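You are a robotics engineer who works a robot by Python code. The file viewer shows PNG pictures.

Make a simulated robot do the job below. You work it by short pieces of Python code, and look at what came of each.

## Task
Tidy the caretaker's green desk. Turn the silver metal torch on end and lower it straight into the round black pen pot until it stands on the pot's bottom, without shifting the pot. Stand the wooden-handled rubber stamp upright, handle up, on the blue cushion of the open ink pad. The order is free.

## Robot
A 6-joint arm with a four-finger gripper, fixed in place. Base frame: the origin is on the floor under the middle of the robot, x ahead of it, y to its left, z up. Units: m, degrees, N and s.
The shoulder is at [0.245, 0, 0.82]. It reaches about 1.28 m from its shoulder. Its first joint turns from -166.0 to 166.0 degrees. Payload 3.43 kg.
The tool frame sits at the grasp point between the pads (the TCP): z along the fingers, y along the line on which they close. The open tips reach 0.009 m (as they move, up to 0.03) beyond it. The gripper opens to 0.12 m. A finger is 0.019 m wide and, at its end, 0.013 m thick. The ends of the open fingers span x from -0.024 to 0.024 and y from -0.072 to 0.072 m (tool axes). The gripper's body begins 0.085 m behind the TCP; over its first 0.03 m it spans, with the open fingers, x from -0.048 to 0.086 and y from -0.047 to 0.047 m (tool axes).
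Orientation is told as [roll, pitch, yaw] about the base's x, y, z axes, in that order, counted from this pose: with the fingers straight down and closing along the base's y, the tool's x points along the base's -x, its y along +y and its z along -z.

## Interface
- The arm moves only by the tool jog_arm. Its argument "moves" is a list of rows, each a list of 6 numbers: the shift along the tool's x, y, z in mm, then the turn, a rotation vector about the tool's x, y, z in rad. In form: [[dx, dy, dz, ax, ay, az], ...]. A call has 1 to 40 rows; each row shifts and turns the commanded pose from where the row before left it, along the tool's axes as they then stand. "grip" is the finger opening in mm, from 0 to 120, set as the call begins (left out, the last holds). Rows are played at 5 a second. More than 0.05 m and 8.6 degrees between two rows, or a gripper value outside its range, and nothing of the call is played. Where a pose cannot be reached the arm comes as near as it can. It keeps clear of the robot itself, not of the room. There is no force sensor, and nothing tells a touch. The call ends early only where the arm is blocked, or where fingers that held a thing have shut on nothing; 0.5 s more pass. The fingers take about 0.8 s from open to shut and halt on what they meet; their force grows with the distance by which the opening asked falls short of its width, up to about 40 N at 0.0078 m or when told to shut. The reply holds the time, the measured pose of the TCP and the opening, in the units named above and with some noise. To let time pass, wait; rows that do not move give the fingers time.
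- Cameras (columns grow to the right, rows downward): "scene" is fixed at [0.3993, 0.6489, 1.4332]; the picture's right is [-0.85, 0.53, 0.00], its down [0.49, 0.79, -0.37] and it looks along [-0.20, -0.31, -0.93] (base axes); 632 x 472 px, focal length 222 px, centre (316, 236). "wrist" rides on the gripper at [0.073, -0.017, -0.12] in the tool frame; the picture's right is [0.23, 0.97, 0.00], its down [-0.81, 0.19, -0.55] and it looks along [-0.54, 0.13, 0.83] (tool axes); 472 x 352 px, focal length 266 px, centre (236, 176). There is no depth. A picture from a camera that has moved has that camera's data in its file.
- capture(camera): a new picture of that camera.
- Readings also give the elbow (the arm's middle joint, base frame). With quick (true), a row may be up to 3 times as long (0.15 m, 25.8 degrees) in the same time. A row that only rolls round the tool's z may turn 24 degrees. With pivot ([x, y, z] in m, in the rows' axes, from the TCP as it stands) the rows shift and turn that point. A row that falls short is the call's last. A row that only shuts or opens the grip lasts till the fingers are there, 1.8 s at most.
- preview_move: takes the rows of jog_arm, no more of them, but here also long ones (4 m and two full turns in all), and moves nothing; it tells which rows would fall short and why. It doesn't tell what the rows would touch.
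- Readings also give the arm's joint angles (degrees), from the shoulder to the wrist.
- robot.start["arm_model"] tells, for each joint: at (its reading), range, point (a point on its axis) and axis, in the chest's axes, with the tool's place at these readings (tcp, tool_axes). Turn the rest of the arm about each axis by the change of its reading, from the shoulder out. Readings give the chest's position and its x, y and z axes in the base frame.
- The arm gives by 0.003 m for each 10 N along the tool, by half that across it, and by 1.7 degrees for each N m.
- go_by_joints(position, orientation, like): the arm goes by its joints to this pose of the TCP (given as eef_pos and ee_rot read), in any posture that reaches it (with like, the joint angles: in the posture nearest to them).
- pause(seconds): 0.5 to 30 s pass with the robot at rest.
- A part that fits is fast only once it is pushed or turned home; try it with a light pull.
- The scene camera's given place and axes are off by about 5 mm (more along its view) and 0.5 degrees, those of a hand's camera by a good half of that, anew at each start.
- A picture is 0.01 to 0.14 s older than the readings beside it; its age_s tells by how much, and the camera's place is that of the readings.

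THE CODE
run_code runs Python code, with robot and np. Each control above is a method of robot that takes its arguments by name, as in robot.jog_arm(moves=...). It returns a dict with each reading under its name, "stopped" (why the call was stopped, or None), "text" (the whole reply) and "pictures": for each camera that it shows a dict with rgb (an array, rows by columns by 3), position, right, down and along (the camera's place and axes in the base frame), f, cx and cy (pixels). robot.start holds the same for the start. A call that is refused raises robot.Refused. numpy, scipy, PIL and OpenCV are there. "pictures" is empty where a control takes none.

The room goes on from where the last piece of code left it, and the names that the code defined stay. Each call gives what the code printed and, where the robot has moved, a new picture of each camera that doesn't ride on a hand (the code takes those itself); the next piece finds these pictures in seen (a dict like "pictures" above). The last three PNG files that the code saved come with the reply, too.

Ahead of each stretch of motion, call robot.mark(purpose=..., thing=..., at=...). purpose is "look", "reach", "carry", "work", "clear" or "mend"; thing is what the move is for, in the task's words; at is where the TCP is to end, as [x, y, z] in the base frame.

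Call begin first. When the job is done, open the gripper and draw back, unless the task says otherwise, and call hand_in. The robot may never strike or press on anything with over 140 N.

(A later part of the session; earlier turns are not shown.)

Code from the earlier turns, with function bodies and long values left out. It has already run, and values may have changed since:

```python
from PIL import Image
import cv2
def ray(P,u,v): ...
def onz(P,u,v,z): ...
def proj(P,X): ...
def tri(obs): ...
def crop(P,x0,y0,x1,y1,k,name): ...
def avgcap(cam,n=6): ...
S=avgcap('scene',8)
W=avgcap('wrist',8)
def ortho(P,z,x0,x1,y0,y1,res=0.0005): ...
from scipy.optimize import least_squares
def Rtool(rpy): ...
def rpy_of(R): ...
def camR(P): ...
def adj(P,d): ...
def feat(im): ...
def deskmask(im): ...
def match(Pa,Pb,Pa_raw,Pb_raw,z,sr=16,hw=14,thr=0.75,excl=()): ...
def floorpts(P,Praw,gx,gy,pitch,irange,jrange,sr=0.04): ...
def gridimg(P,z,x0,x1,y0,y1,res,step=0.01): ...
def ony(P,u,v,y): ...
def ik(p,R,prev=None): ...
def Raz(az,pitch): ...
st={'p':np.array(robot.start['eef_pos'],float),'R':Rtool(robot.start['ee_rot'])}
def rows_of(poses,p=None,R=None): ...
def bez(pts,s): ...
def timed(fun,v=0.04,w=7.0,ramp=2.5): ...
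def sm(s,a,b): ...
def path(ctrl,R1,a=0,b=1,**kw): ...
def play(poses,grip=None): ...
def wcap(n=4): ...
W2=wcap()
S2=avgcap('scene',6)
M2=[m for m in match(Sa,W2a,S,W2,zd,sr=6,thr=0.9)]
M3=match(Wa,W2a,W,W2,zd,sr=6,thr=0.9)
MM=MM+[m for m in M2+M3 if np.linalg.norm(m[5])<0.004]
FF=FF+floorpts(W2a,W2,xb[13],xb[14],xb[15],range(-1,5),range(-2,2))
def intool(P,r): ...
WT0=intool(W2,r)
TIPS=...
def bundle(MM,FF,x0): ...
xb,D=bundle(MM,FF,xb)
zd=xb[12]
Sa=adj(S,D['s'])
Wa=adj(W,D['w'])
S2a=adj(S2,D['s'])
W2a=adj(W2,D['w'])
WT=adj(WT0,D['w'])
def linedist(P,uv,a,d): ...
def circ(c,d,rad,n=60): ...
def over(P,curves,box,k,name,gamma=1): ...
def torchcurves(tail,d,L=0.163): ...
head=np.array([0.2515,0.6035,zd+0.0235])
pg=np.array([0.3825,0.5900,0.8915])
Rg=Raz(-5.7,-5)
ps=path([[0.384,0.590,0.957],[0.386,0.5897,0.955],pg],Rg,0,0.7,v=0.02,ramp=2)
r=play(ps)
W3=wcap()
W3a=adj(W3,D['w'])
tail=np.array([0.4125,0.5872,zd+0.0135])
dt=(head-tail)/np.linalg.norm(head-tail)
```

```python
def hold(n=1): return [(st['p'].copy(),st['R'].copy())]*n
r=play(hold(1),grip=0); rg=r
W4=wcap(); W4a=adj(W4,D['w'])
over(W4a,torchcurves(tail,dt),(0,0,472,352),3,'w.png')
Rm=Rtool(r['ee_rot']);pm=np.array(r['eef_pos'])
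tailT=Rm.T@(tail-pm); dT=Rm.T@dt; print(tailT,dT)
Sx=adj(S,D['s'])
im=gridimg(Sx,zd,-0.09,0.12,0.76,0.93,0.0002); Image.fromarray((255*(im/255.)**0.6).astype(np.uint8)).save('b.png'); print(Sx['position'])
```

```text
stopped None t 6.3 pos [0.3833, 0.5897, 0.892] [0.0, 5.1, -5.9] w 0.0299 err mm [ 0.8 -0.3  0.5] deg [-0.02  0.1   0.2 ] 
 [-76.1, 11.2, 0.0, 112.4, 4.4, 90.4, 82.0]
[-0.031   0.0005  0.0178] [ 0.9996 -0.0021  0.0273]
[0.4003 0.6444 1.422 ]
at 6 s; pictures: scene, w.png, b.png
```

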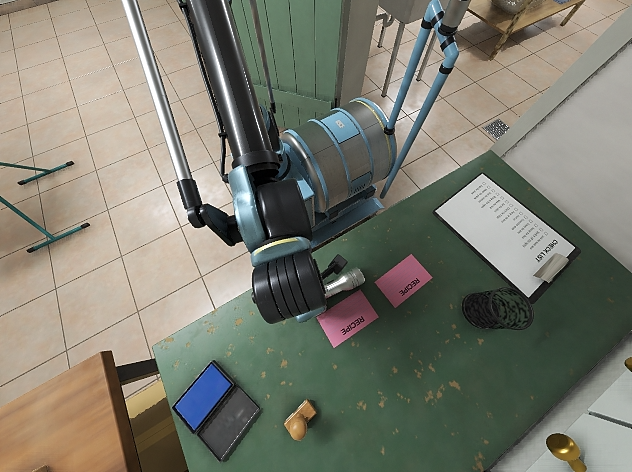

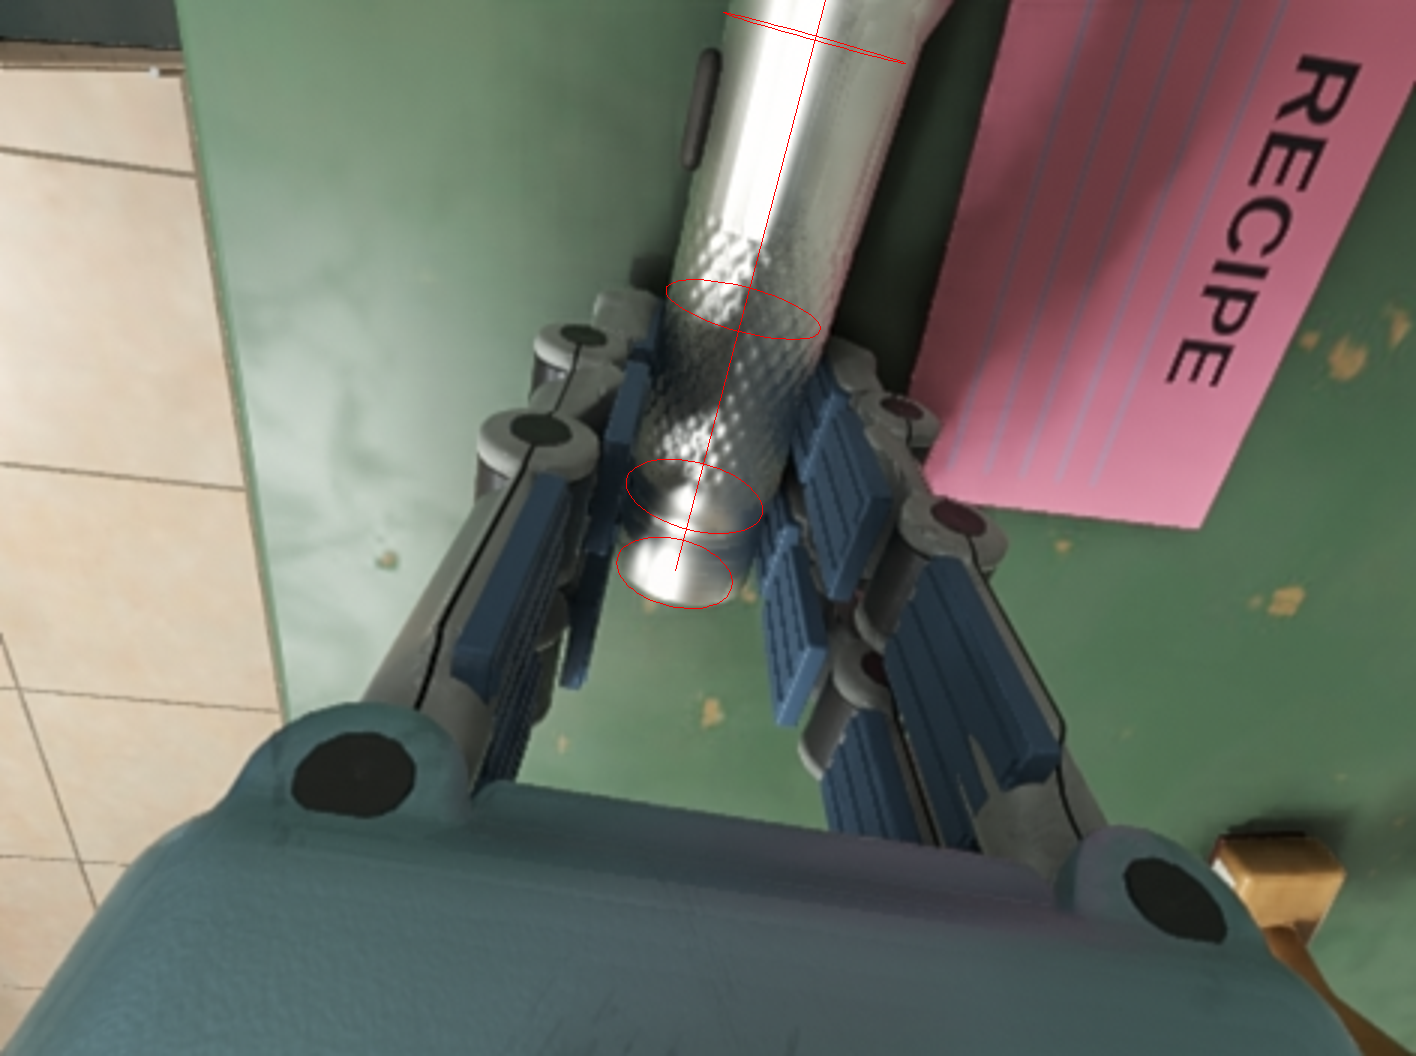

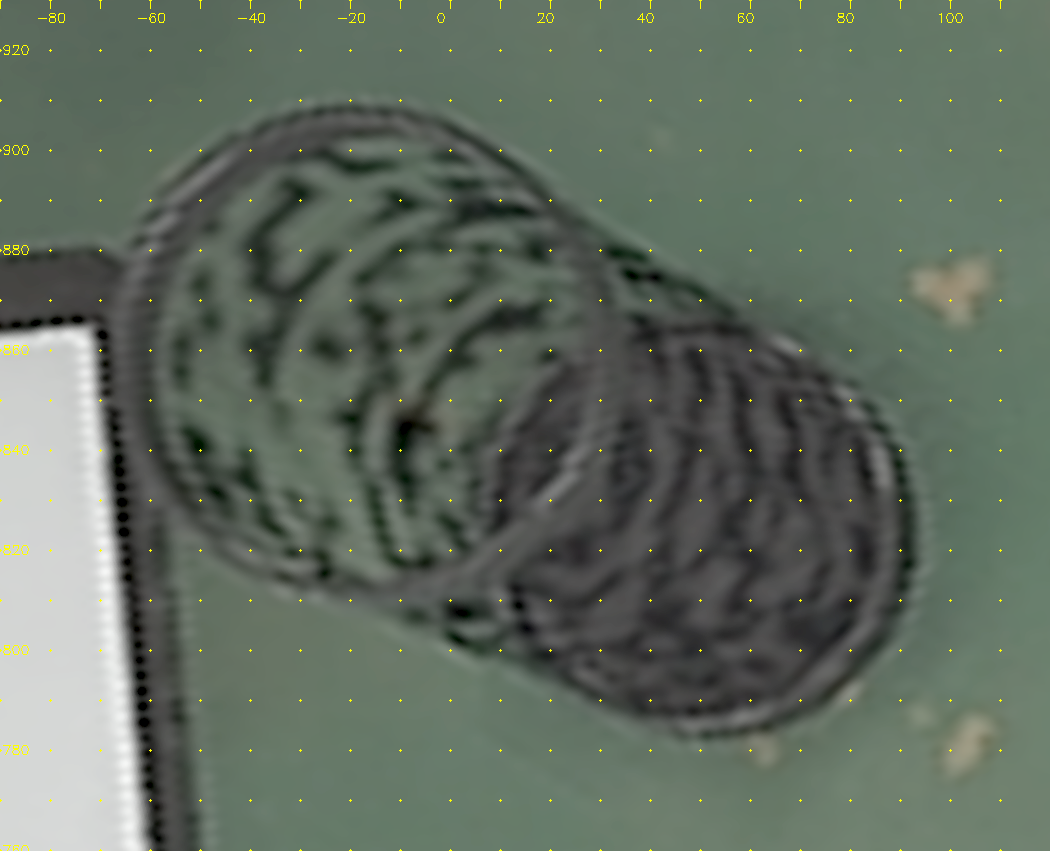

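```python
pot=np.array([0.0505,0.8235]); hpot=0.091; LT_=0.163
dT=np.array([0.9996,0,0.0273]); tailT=np.array([-0.031,0,0.0178]); headT=tailT+dT*LT_
Rp=Raz(45,88.4); print(Rp@dT)
pa=np.r_[pot,zd+hpot+0.025]-Rp@headT; pend=np.r_[pot,zd+0.003]-Rp@headT; print(pa,pend)
ps=path([[0.383,0.59,1.08],[0.25,0.66,1.115],[0.12,0.74,1.11],pa],Rp,0.05,0.92,v=0.035,w=6.5,ramp=3)
ok=True
for q,Q in ps:
    c=circ(q+Q@headT,Q@dT,0.022); dp=np.linalg.norm(c[:,:2]-pot,axis=1).min()-0.043
    print(q,rpy_of(Q).round(0),'low',round(c[:,2].min()-zd,3),'topot',round(dp,3),'wrist',q-0.243*Q[:,2])
    if dp<0.03 and c[:,2].min()<zd+hpot+0.02: ok=False
pv=robot.preview_move(moves=rows_of(ps))['text'];print(pv,len(ps),ok)
```

```text
[-0.0004 -0.0004 -1.    ]
[0.0374 0.8104 1.1065] [0.0374 0.8104 0.9935]
[0.3825 0.59   0.8971] [ 0.  5. -6.] low 0.006 topot 0.24 wrist [0.4035 0.5879 1.1392]
[0.3818 0.5904 0.9138] [ 0.  5. -6.] low 0.023 topot 0.239 wrist [0.4029 0.5883 1.1559]
[0.3786 0.5921 0.9415] [ 0.  5. -6.] low 0.05 topot 0.236 wrist [0.399  0.5898 1.1836]
[0.3708 0.5964 0.9737] [ 1.  3. -5.] low 0.079 topot 0.228 wrist [0.3833 0.5914 1.2164]
[0.358  0.6034 1.0038] [ 3. -1. -3.] low 0.099 topot 0.217 wrist [0.3534 0.5924 1.2465]
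[0.3427 0.6118 1.0273] [ 5. -6. -1.] low 0.111 topot 0.205 wrist [0.3158 0.592  1.268 ]
[0.3279 0.62   1.0437] [  7. -12.   1.] low 0.116 topot 0.194 wrist [0.2794 0.5906 1.28  ]
[0.3134 0.6282 1.0563] [  8. -17.   3.] low 0.117 topot 0.183 wrist [0.2442 0.5884 1.2858]
[0.299  0.6364 1.0664] [ 10. -23.   5.] low 0.117 topot 0.173 wrist [0.2103 0.5858 1.2869]
[0.2845 0.6447 1.0747] [ 12. -28.   7.] low 0.116 topot 0.163 wrist [0.1776 0.5829 1.284 ]
[0.2699 0.6533 1.0816] [ 13. -34.   8.] low 0.114 topot 0.153 wrist [0.1465 0.5799 1.2777]
[0.255  0.662  1.0874] [ 14. -40.  10.] low 0.112 topot 0.143 wrist [0.117  0.5769 1.2684]
[0.2398 0.6711 1.0923] [ 16. -45.  11.] low 0.11 topot 0.133 wrist [0.0891 0.5743 1.2565]
[0.2242 0.6805 1.0964] [ 17. -51.  13.] low 0.109 topot 0.121 wrist [0.063  0.5721 1.2424]
[0.208  0.6904 1.0999] [ 18. -57.  14.] low 0.108 topot 0.109 wrist [0.0385 0.5707 1.2262]
[0.1911 0.701  1.1027] [ 19. -63.  16.] low 0.108 topot 0.096 wrist [0.0156 0.5703 1.2084]
[0.173  0.7125 1.105 ] [ 20. -68.  17.] low 0.109 topot 0.081 wrist [-0.0059  0.5714  1.1893]
[0.1533 0.7253 1.1067] [ 20. -74.  19.] low 0.111 topot 0.064 wrist [-0.0267  0.5744  1.169 ]
[0.1307 0.7405 1.1078] [ 20. -80.  22.] low 0.113 topot 0.042 wrist [-0.0479  0.5806  1.1479]
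[0.1037 0.7593 1.1083] [ 17. -85.  27.] low 0.116 topot 0.015 wrist [-0.0713  0.5918  1.1278]
[0.0766 0.779  1.1079] [  4. -88.  41.] low 0.117 topot -0.015 wrist [-0.0955  0.6077  1.1159]
[0.0546 0.7962 1.1072] [ -0. -88.  45.] low 0.117 topot -0.043 wrist [-0.1172  0.6244  1.114 ]
[0.0416 0.8068 1.1067] [ -0. -88.  45.] low 0.116 topot -0.027 wrist [-0.1301  0.635   1.1135]
[0.0374 0.8104 1.1065] [ -0. -88.  45.] low 0.116 topot -0.021 wrist [-0.1344  0.6386  1.1133]
every row is in reach 24 True
at 6 s; pictures: scene
```

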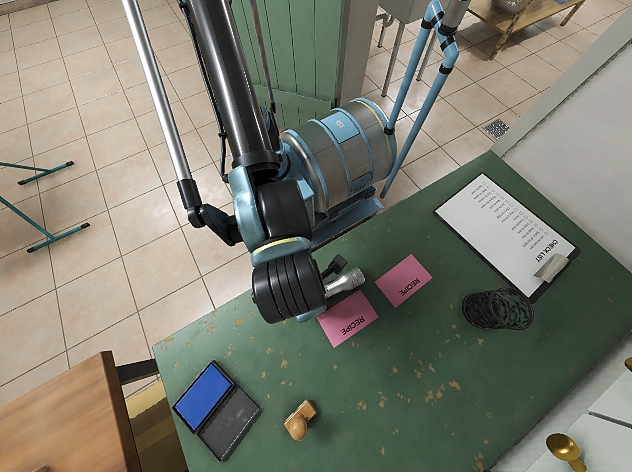

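```python
robot.mark(purpose='carry',thing='silver metal torch',at=pend.round(4).tolist())
r=play(ps)
W5=wcap(); W5a=adj(W5,D['w']); S5=avgcap('scene',6);S5['cam']='s';S5a=adj(S5,D['s'])
def held(r):
    Rm=Rtool(r['ee_rot']);pm=np.array(r['eef_pos']); return torchcurves(pm+Rm@tailT,Rm@dT)
Z=np.array([0,0,1.])
potc=[circ(np.r_[pot,zd],Z,0.0415),circ(np.r_[pot,zd+hpot-0.002],Z,0.0415)]
over(W5a,held(r),(0,0,472,352),3,'w.png'); over(S5a,held(r)+potc,(440,230,632,380),7,'a.png',0.7)
```

```text
stopped None t 11.6 pos [0.037, 0.8098, 1.1082] [9.1, -88.2, 35.8] w 0.0299 err mm [-0.4 -0.6  1.7] deg [0.1  0.18 0.29] 
 [-121.8, 27.8, 0.0, 109.3, -88.8, 76.8, 89.5]
at 12 s; pictures: scene, w.png, a.png
```

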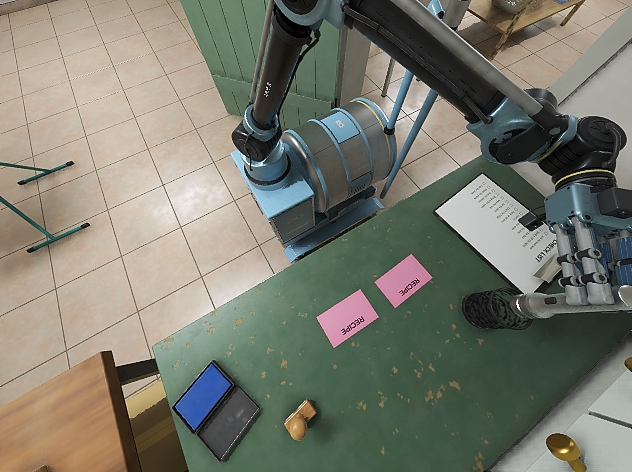

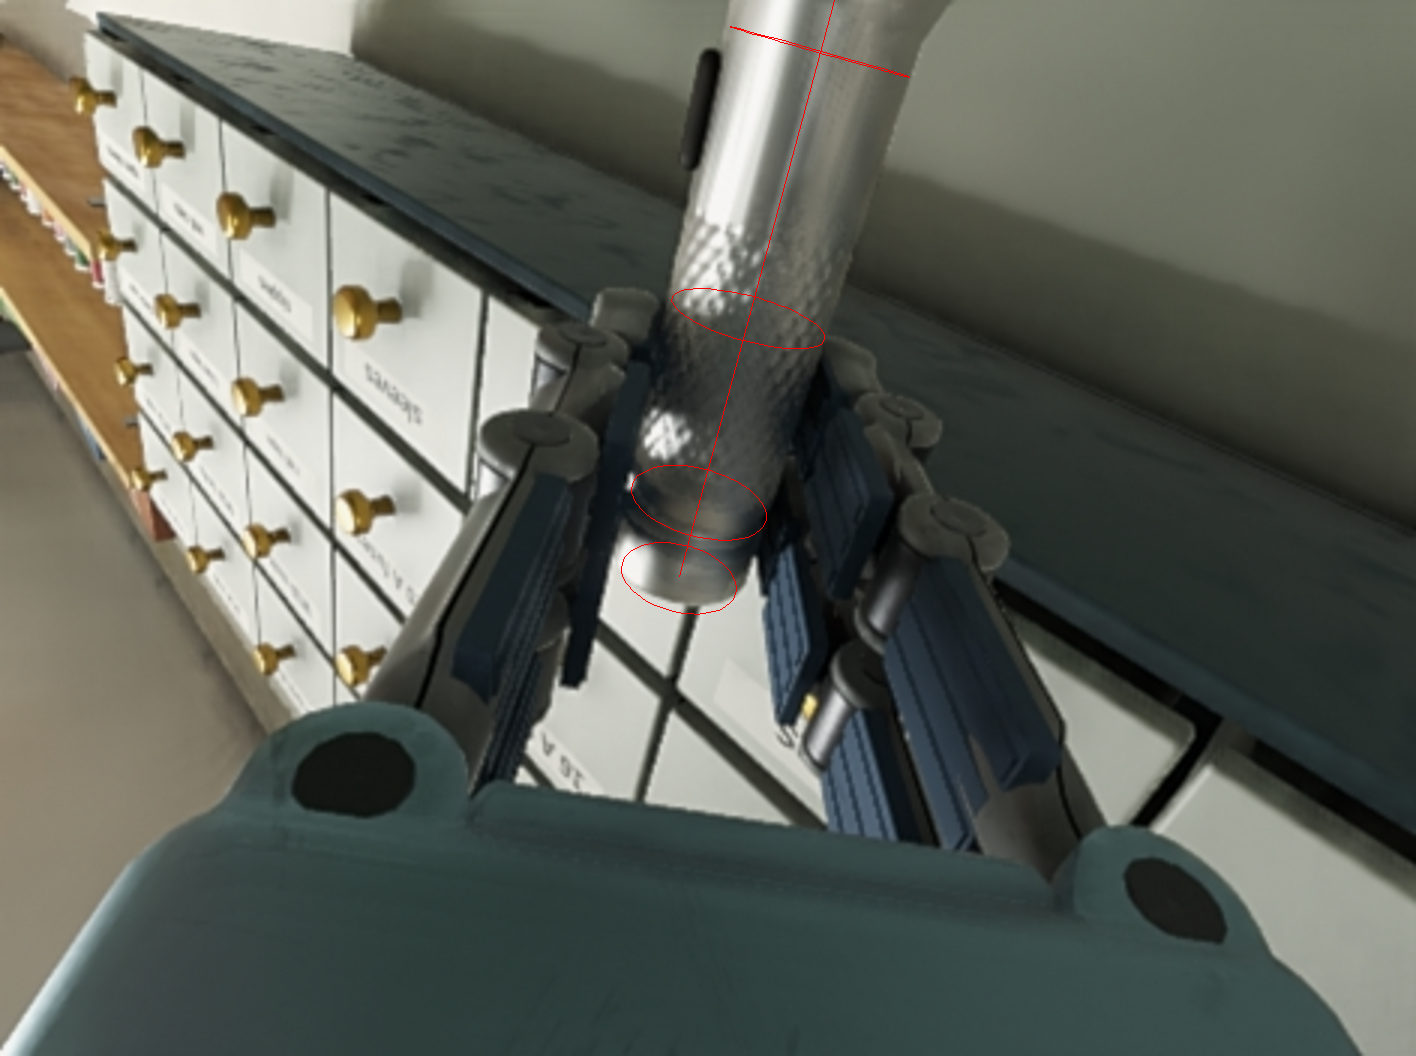

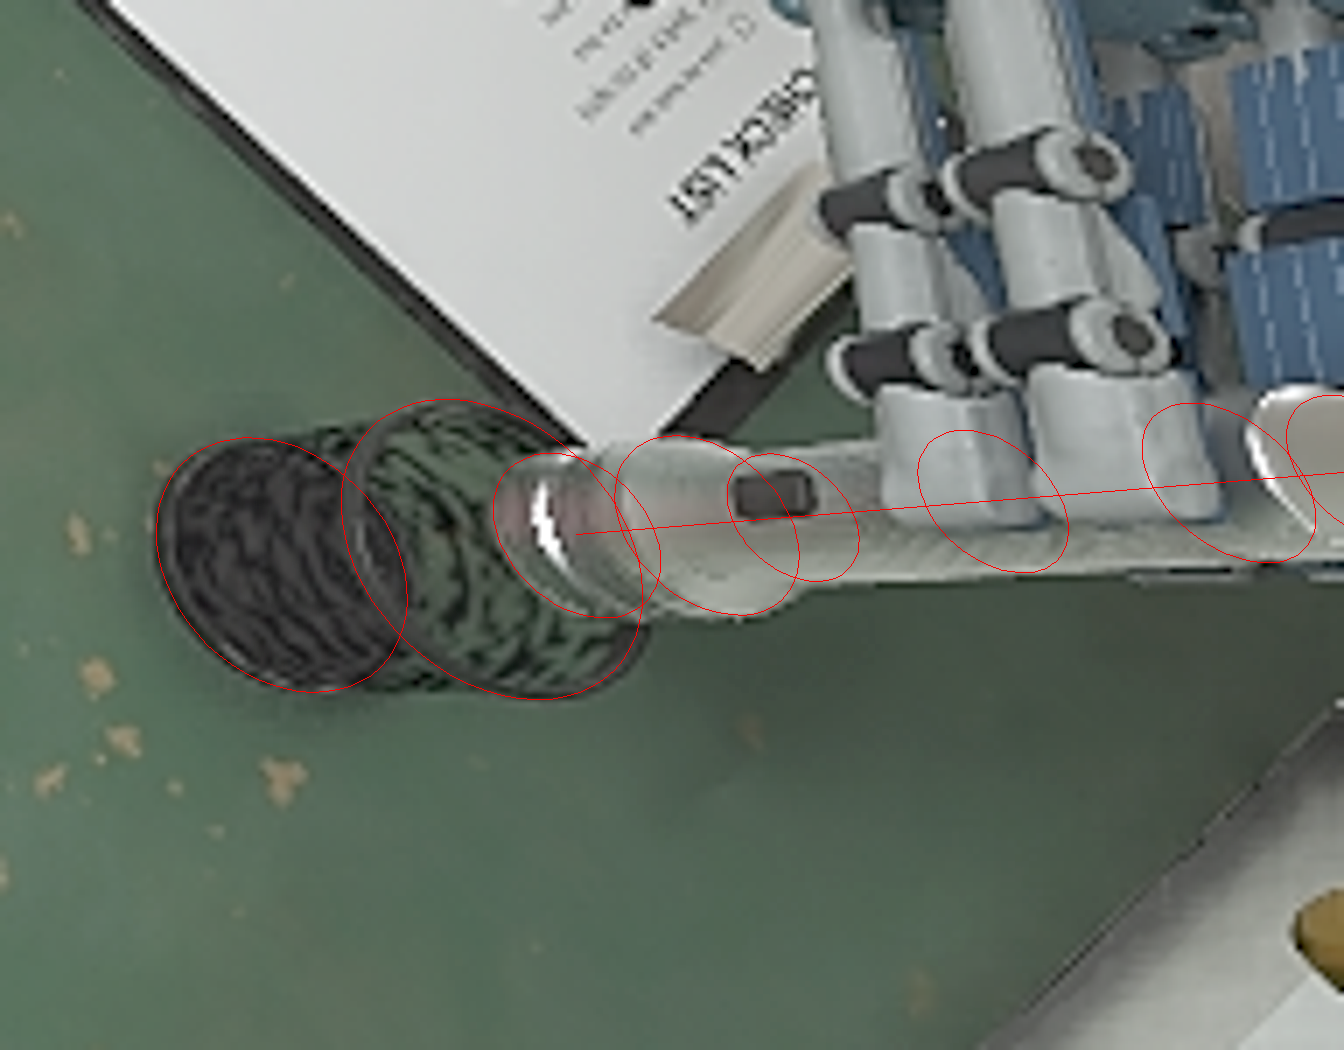

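```python
o,e=ray(Sa,480+755/7,320+630/7); o,e2=ray(Sa,480+310/7,320+1064/7); n=np.cross(e,e2); print(n/np.linalg.norm(n))
for uv in [(90,32),(222,120),(330,190),(487,292),(1195,725),(1416,880)]:
    a,d_=ray(W5a,uv[0]/3,uv[1]/3); print(a+d_*((o-a)@n)/(d_@n))
ps=path([pend+[0.0003,0.0004,0.006]],Rp,v=0.02,ramp=2.5)
r=play(ps)
W6=wcap(); W6a=adj(W6,D['w']); S6=avgcap('scene',6);S6['cam']='s';S6a=adj(S6,D['s']); r6=r
over(W6a,held(r)+potc[1:],(0,0,472,352),3,'w.png'); over(S6a,held(r)+potc,(440,200,632,350),7,'a.png',0.7)
```

```text
[-0.01   -0.7945 -0.6072]
[0.664  0.8669 1.1264]
[0.4436 0.8677 1.1291]
[0.3241 0.8685 1.1299]
[0.2025 0.8693 1.1309]
[-0.0454  0.8737  1.1292]
[-0.085   0.8726  1.1313]
stopped None t 13.6 pos [0.0357, 0.8117, 1.0022] [9.1, -88.2, 35.8] w 0.0299 err mm [-2.   0.9  2.7] deg [0.1  0.18 0.29] 
 [-121.6, 33.2, 0.0, 121.2, -88.8, 76.6, 89.5]
at 14 s; pictures: scene, w.png, a.png
```

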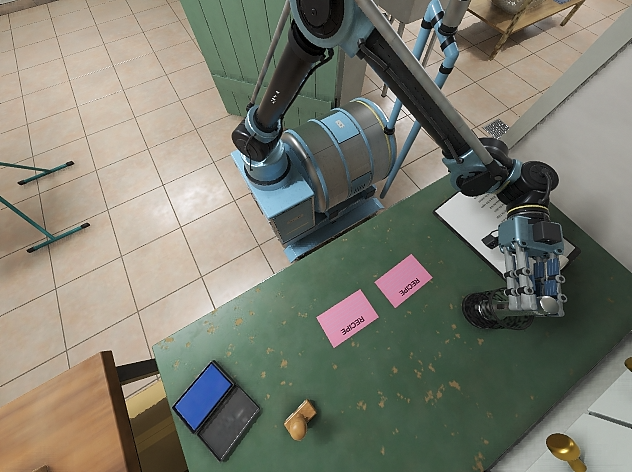

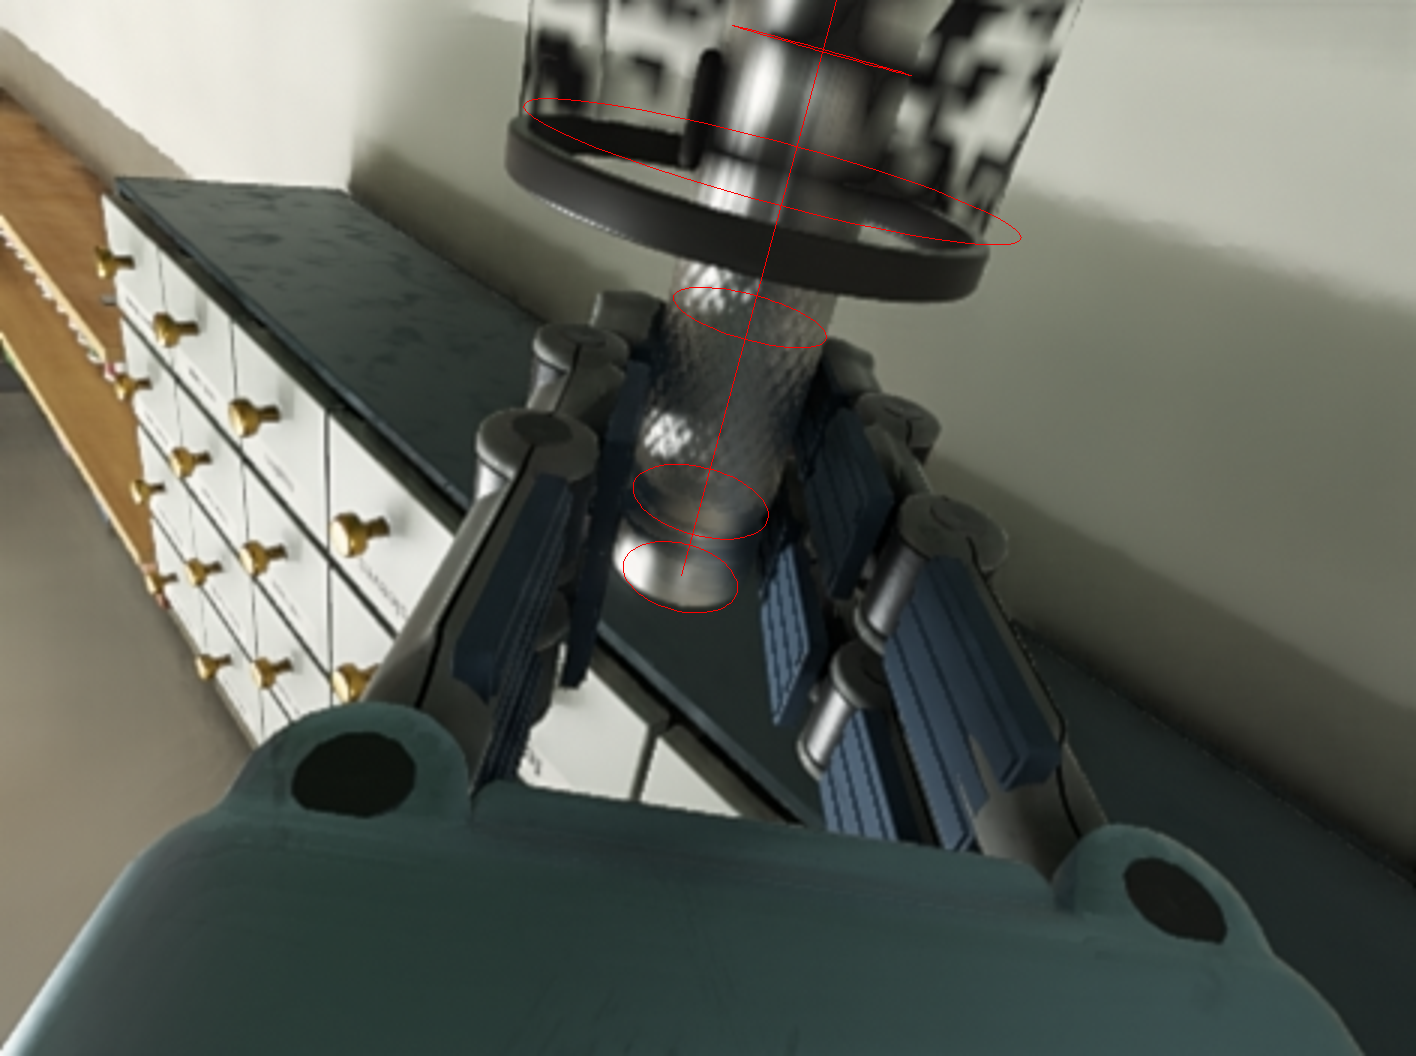

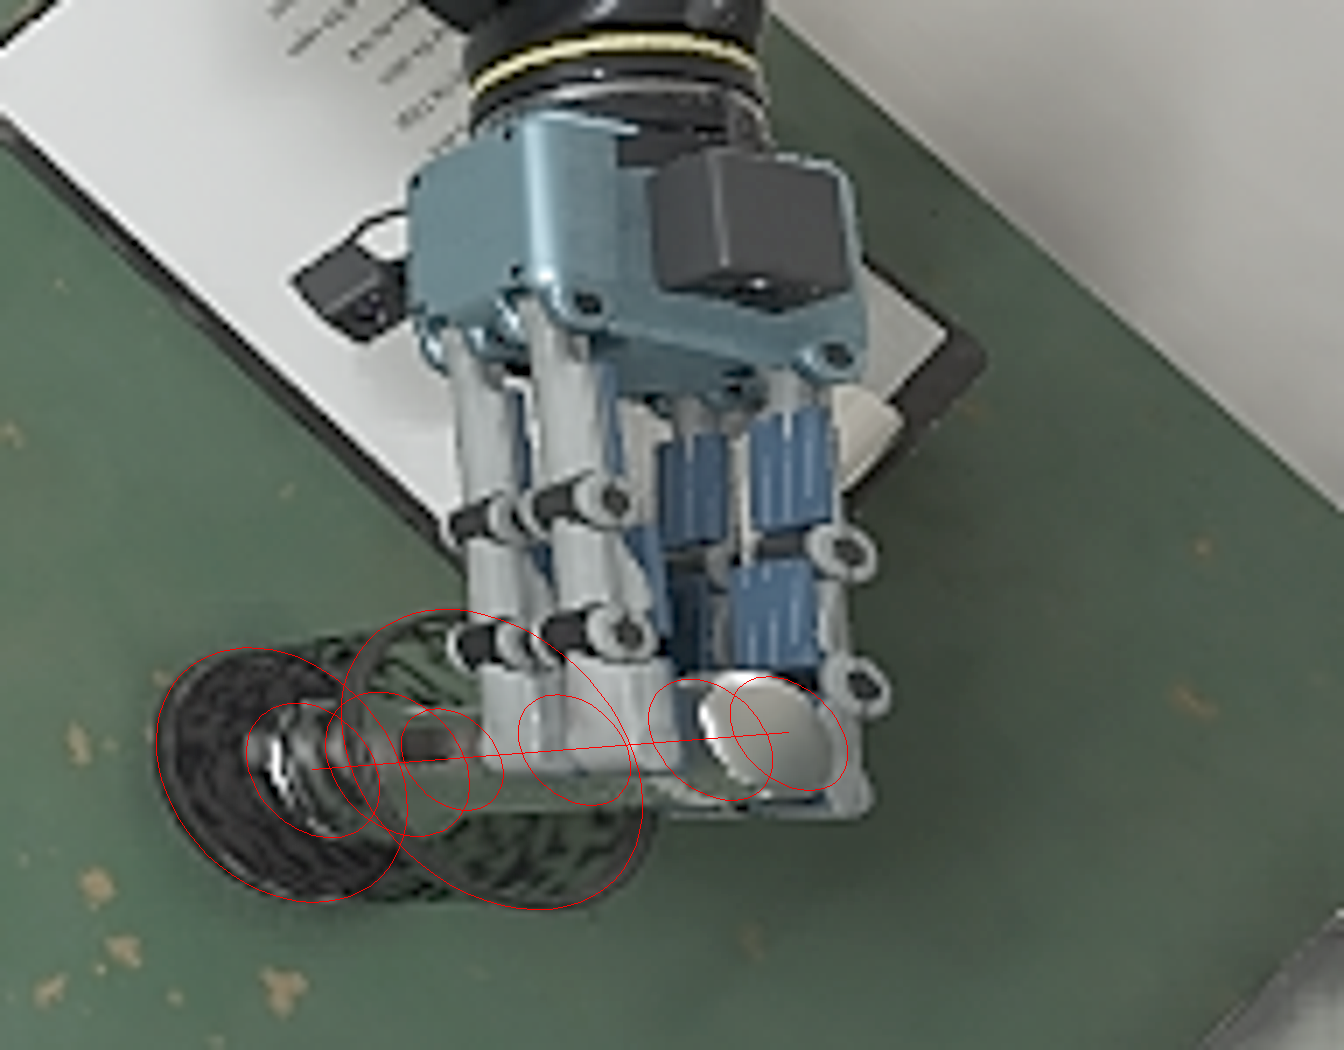

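```python
ps=path([st['p']+[0.0012,-0.0012,-0.009]],Rp,v=0.004,ramp=1)
r=play(ps)
W7=wcap(); W7a=adj(W7,D['w']); S7=avgcap('scene',6);S7['cam']='s';S7a=adj(S7,D['s']); r7=r
print(W6['position'],W7['position'],W6['along'],W7['along'])
over(W7a,held(r)+potc[1:],(0,0,472,352),3,'w.png'); over(S7a,held(r)+potc,(440,200,632,350),7,'a.png',0.7)
```

```text
stopped None t 14.7 pos [0.0371, 0.8097, 0.9971] [6.8, -88.7, 38.3] w 0.0299 err mm [-1.8  0.1  6.6] deg [-0.1  -0.31  0.15] 
 [-121.6, 33.4, 0.0, 122.0, -89.1, 76.5, 89.4]
[-0.0382  0.7139  0.9323] [-0.036   0.713   0.9278] [0.5118 0.6895 0.5123] [0.508  0.6871 0.5193]
at 15 s; pictures: scene, w.png, a.png
```

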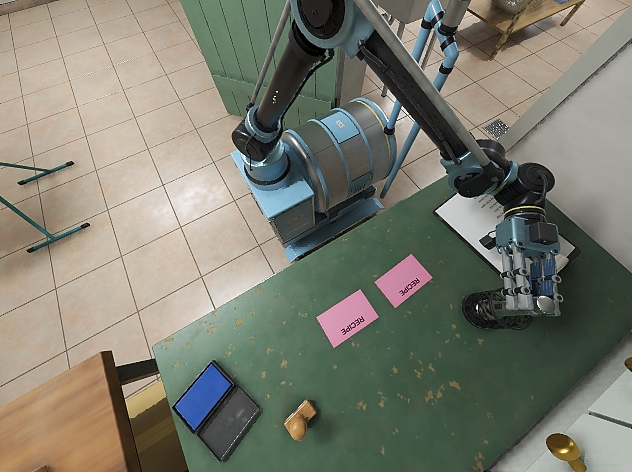

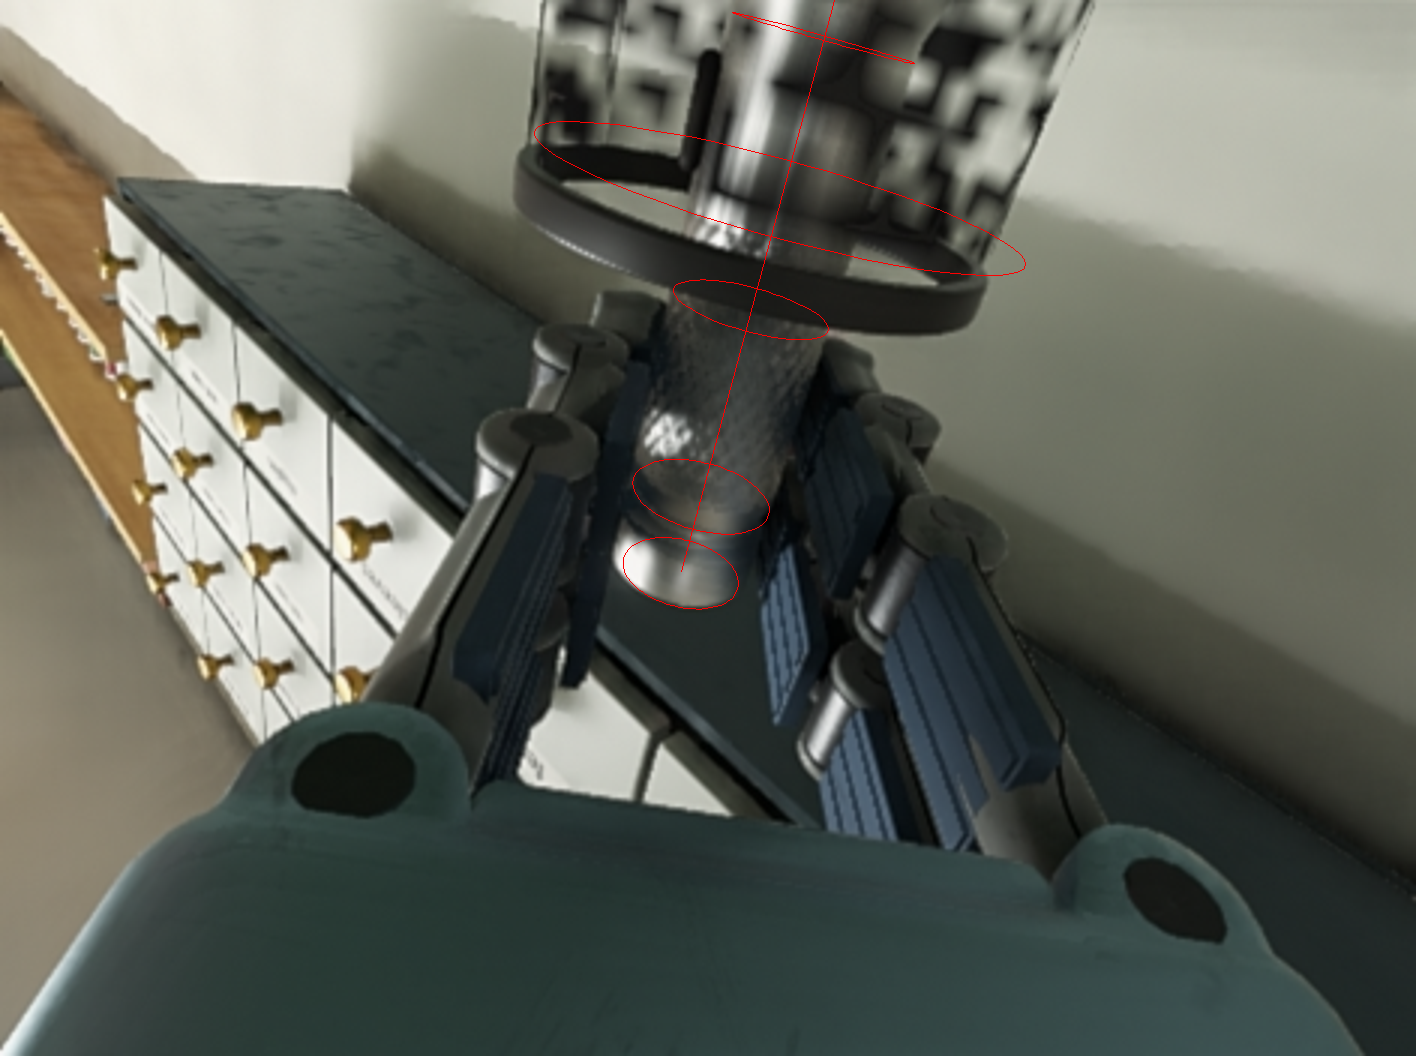

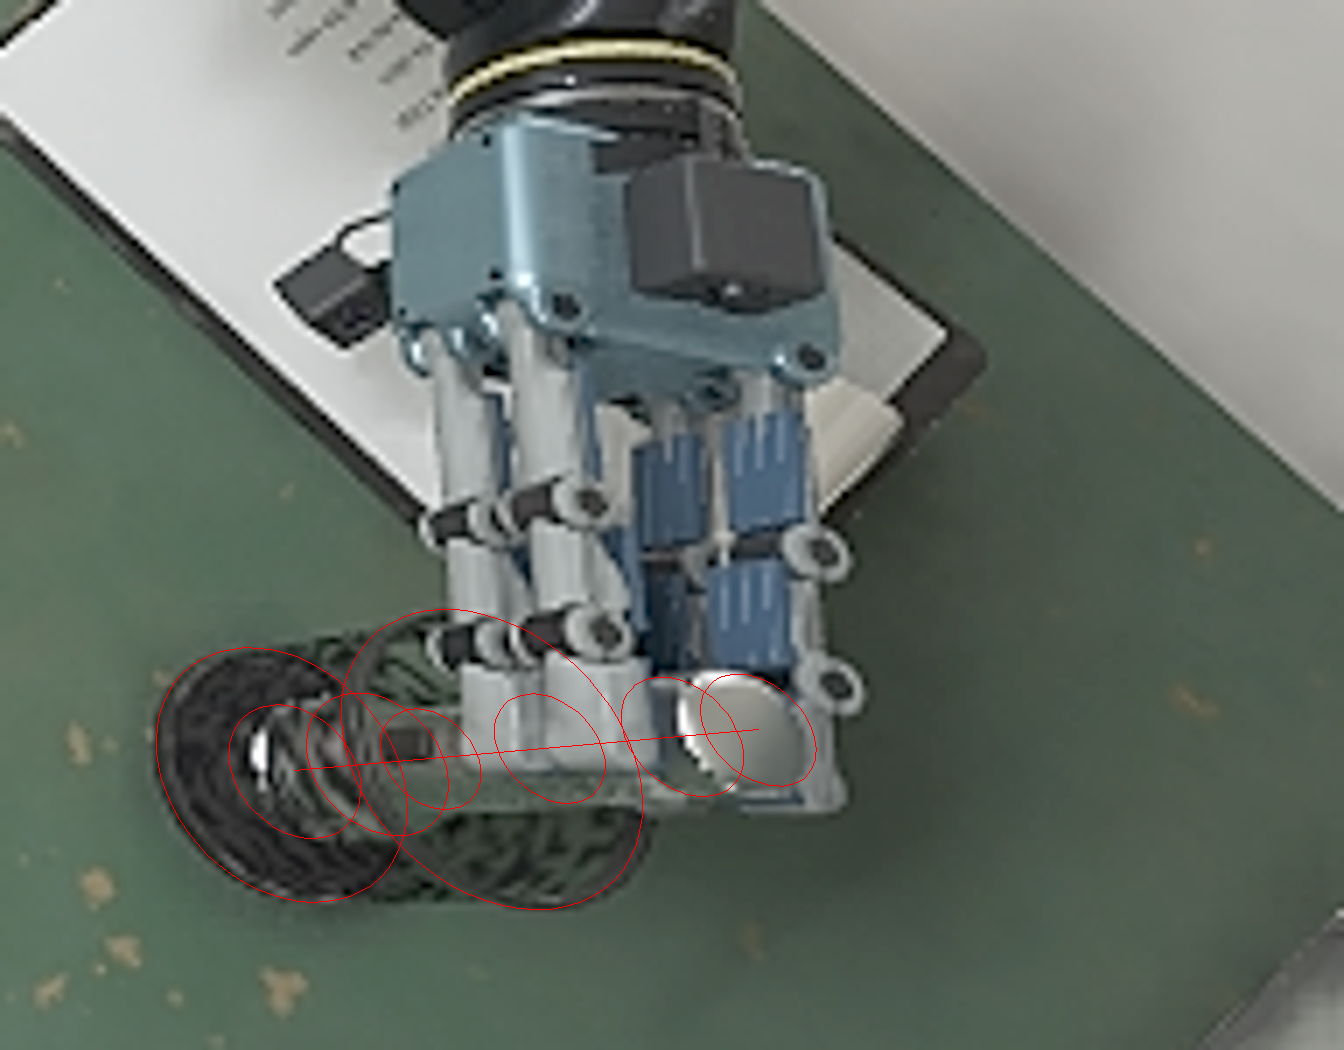

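```python
robot.mark(purpose='clear',thing='silver metal torch',at=(st['p']+[0,0,0.005]).round(4).tolist())
r=play([(st['p']+[0,0,0.005],Rp)]*2,grip=66)
W8=wcap(); W8a=adj(W8,D['w']); S8=avgcap('scene',6);S8['cam']='s';S8a=adj(S8,D['s'])
over(W8a,held(r7),(0,0,472,352),3,'w.png'); over(S8a,held(r7)+potc,(440,200,632,350),7,'a.png',0.7)
Image.fromarray(gridimg(S8a,zd+0.02,0.47,0.58,0.74,0.83,0.0001)).save('c.png')
```

```text
stopped None t 15.3 pos [0.0376, 0.8092, 0.9968] [10.2, -88.5, 34.9] w 0.0658 err mm [-1.3 -0.4  1.3] deg [-0.1  -0.12  0.26] 
 [-121.6, 33.3, 0.0, 122.1, -89.0, 76.5, 89.5]
at 15 s; pictures: scene, w.png, a.png, c.png
```

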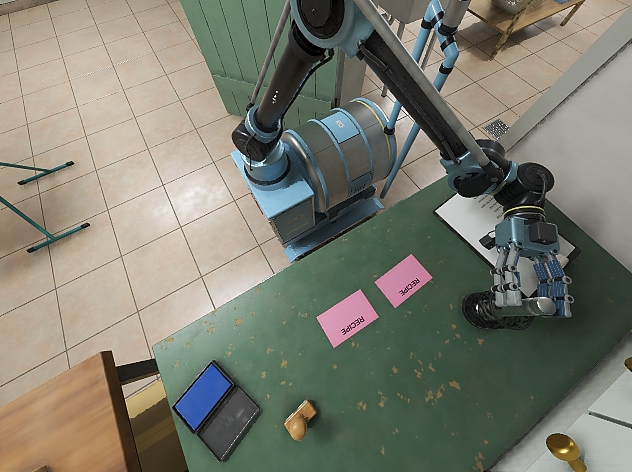

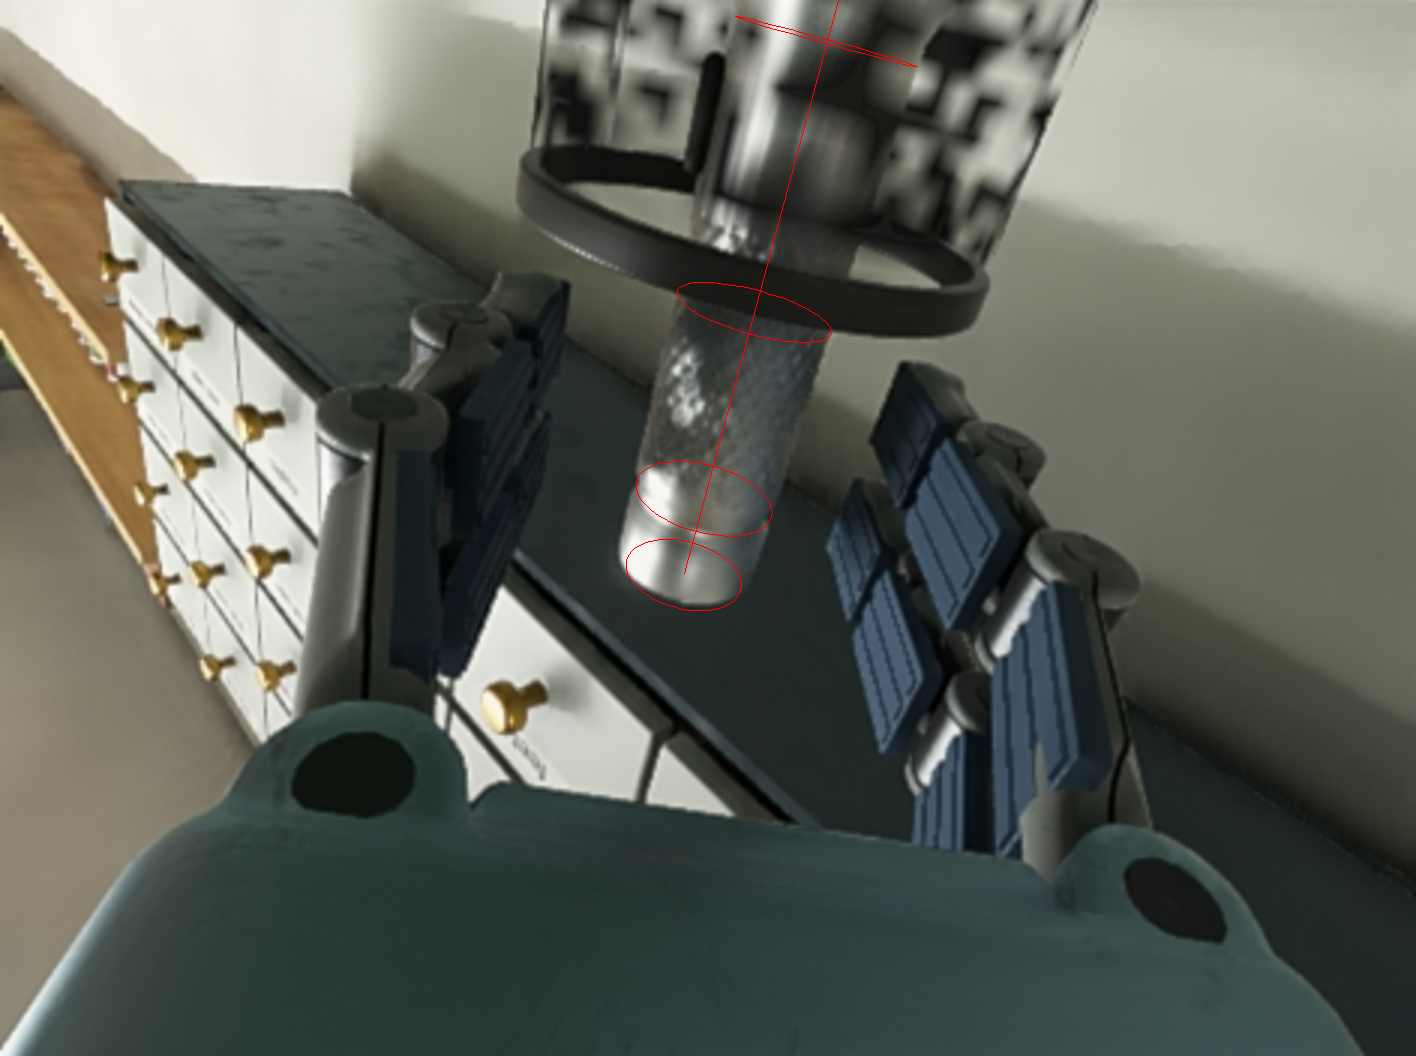

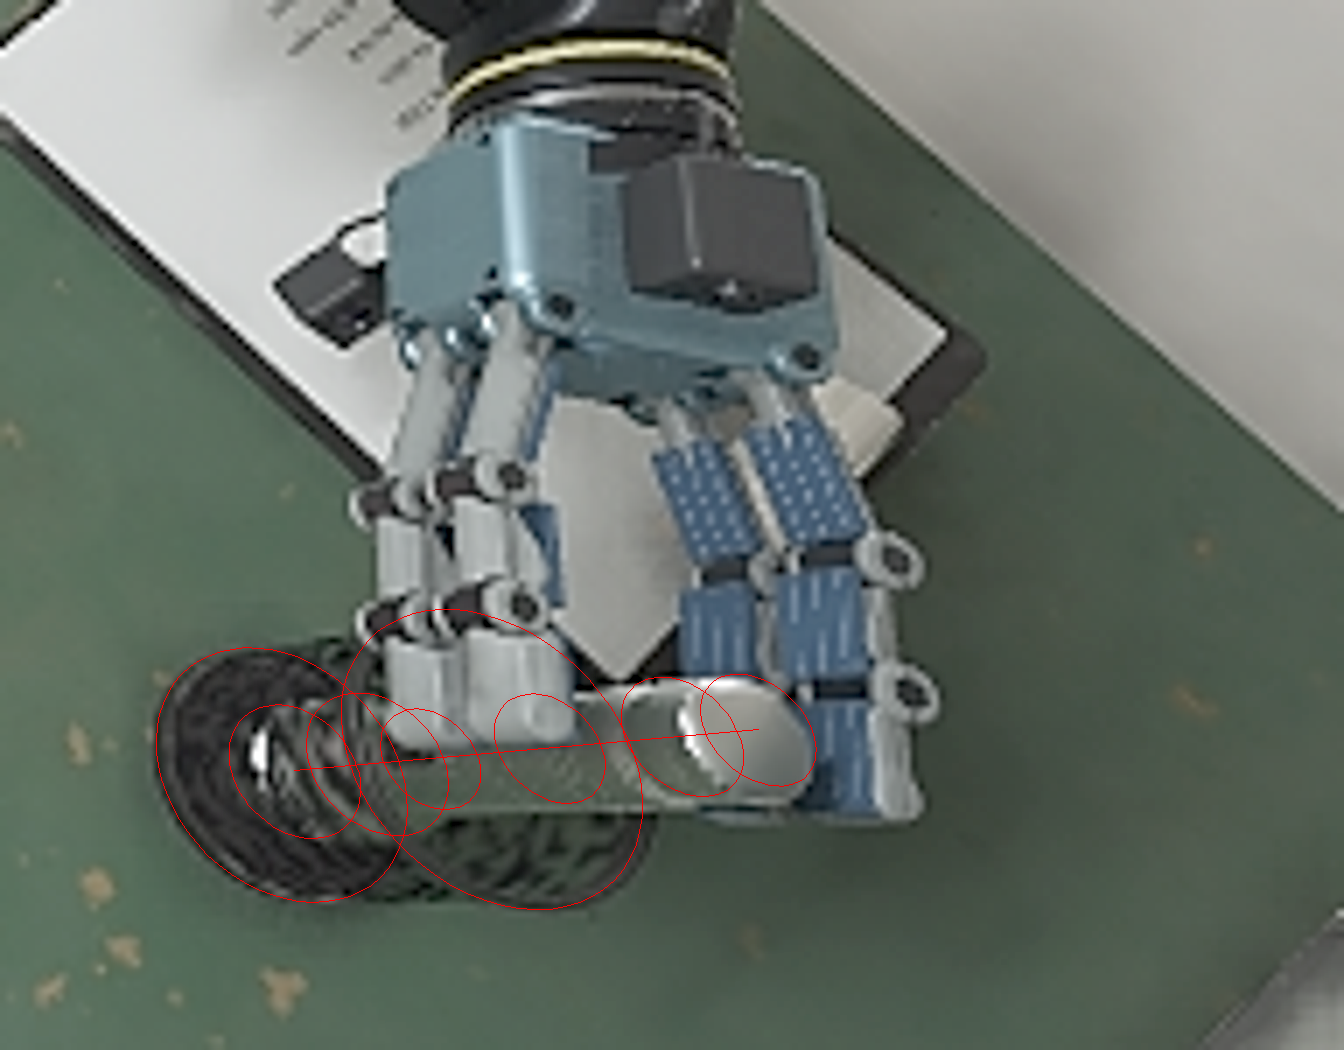

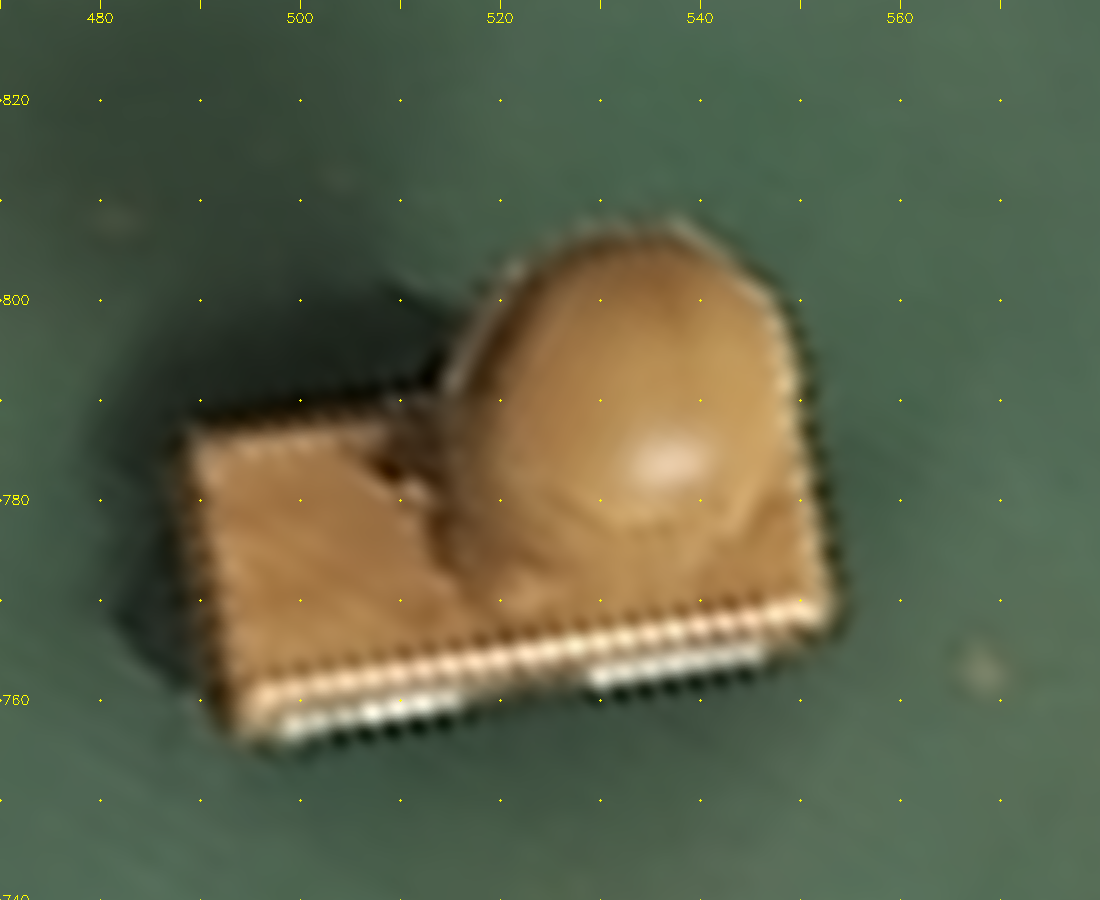

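```python
def boxpts(x0,x1,y0,y1,z0,z1,n=6):
    return np.stack(np.meshgrid(np.linspace(x0,x1,n),np.linspace(y0,y1,n),np.linspace(z0,z1,2*n)),-1).reshape(-1,3)
HP=np.vstack([boxpts(-.027,.027,.033,.055,-.085,.026),boxpts(-.027,.027,-.055,-.033,-.085,.026),boxpts(-.08,.095,-.05,.05,-.16,-.085),boxpts(-.06,.06,-.06,.06,-.31,-.16)])
def cyl(X,c,rad,top):
    a=np.clip(np.linalg.norm(X[:,:2]-c,axis=1)-rad,0,None); b=np.clip(X[:,2]-top,0,None); return np.hypot(a,b).min()
knob=np.array([0.521,0.778,zd+0.07]); Rs_=Raz(60,20); pk=knob-0.014*Rs_[:,2]; ppre=pk-0.062*Rs_[:,2]
ps=path([[-0.065,0.70,1.01],[0.0,0.64,1.03],[0.42,0.70,1.04],ppre],Rs_,0.2,1.0,v=0.04,w=7,ramp=3)
for q,Q in ps:
    X=q+HP@Q.T
    print(q,'torch %.3f pot %.3f stamp %.3f low %.3f cab %.3f'%(cyl(X,pot,0.015,1.03),cyl(X,pot,0.043,0.957),cyl(X,knob[:2],0.017,zd+0.09),X[:,2].min()-zd,np.hypot(np.clip(0.84-X[:,1],0,None),np.clip(1.11-X[:,2],0,None)).min()),'wrist',q-0.243*Q[:,2], round(X[:,0].min(),3))
print(robot.preview_move(moves=rows_of(ps))['text'],len(ps))
```

```text
[0.0345 0.8048 0.9961] torch 0.016 pot 0.011 stamp 0.413 low 0.046 cab 0.066 wrist [-0.1373  0.6331  1.0029] -0.228
[0.0219 0.79   0.9982] torch 0.019 pot 0.014 stamp 0.426 low 0.048 cab 0.079 wrist [-0.1498  0.6183  1.005 ] -0.241
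[0.0051 0.7626 1.0027] torch 0.038 pot 0.021 stamp 0.444 low 0.052 cab 0.083 wrist [-0.1667  0.5909  1.0094] -0.258
[0.0044 0.7256 1.0102] torch 0.060 pot 0.042 stamp 0.450 low 0.060 cab 0.093 wrist [-0.1671  0.5537  1.0187] -0.258
[0.0343 0.7026 1.0165] torch 0.057 pot 0.045 stamp 0.427 low 0.075 cab 0.105 wrist [-0.1328  0.529   1.0482] -0.227
[0.0708 0.6928 1.0203] torch 0.055 pot 0.048 stamp 0.395 low 0.090 cab 0.112 wrist [-0.0891  0.5198  1.0798] -0.186
[0.1091 0.6885 1.0228] torch 0.068 pot 0.058 stamp 0.358 low 0.105 cab 0.116 wrist [-0.0418  0.5188  1.1093] -0.141
[0.1481 0.6874 1.0244] torch 0.092 pot 0.076 stamp 0.319 low 0.119 cab 0.118 wrist [0.0077 0.5234 1.136 ] -0.093
[0.1871 0.6884 1.0253] torch 0.121 pot 0.100 stamp 0.281 low 0.128 cab 0.119 wrist [0.0581 0.5322 1.1594] -0.044
[0.2261 0.6911 1.0257] torch 0.150 pot 0.127 stamp 0.244 low 0.128 cab 0.119 wrist [0.109  0.5441 1.1798] 0.007
[0.265  0.6951 1.0254] torch 0.179 pot 0.156 stamp 0.207 low 0.128 cab 0.116 wrist [0.1601 0.5586 1.197 ] 0.059
[0.3037 0.7003 1.0246] torch 0.208 pot 0.187 stamp 0.170 low 0.128 cab 0.104 wrist [0.2111 0.575  1.2111] 0.111
[0.3422 0.7066 1.0231] torch 0.238 pot 0.219 stamp 0.136 low 0.127 cab 0.090 wrist [0.2616 0.593  1.2223] 0.163
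[0.3804 0.7141 1.0209] torch 0.270 pot 0.251 stamp 0.103 low 0.126 cab 0.076 wrist [0.3113 0.6122 1.2303] 0.214
[0.4183 0.7229 1.0176] torch 0.302 pot 0.283 stamp 0.076 low 0.124 cab 0.061 wrist [0.3598 0.6322 1.2353] 0.265
[0.4556 0.7335 1.0128] torch 0.330 pot 0.315 stamp 0.055 low 0.120 cab 0.046 wrist [0.4062 0.6528 1.2366] 0.313
[0.4857 0.7444 1.0068] torch 0.353 pot 0.338 stamp 0.042 low 0.115 cab 0.032 wrist [0.4421 0.6701 1.234 ] 0.35
[0.5027 0.7524 1.0016] torch 0.365 pot 0.349 stamp 0.036 low 0.110 cab 0.023 wrist [0.461  0.6802 1.2299] 0.369
[0.508  0.7555 0.9994] torch 0.369 pot 0.352 stamp 0.034 low 0.108 cab 0.020 wrist [0.4664 0.6835 1.2278] 0.375
every row is in reach 19
at 15 s; pictures: scene
```

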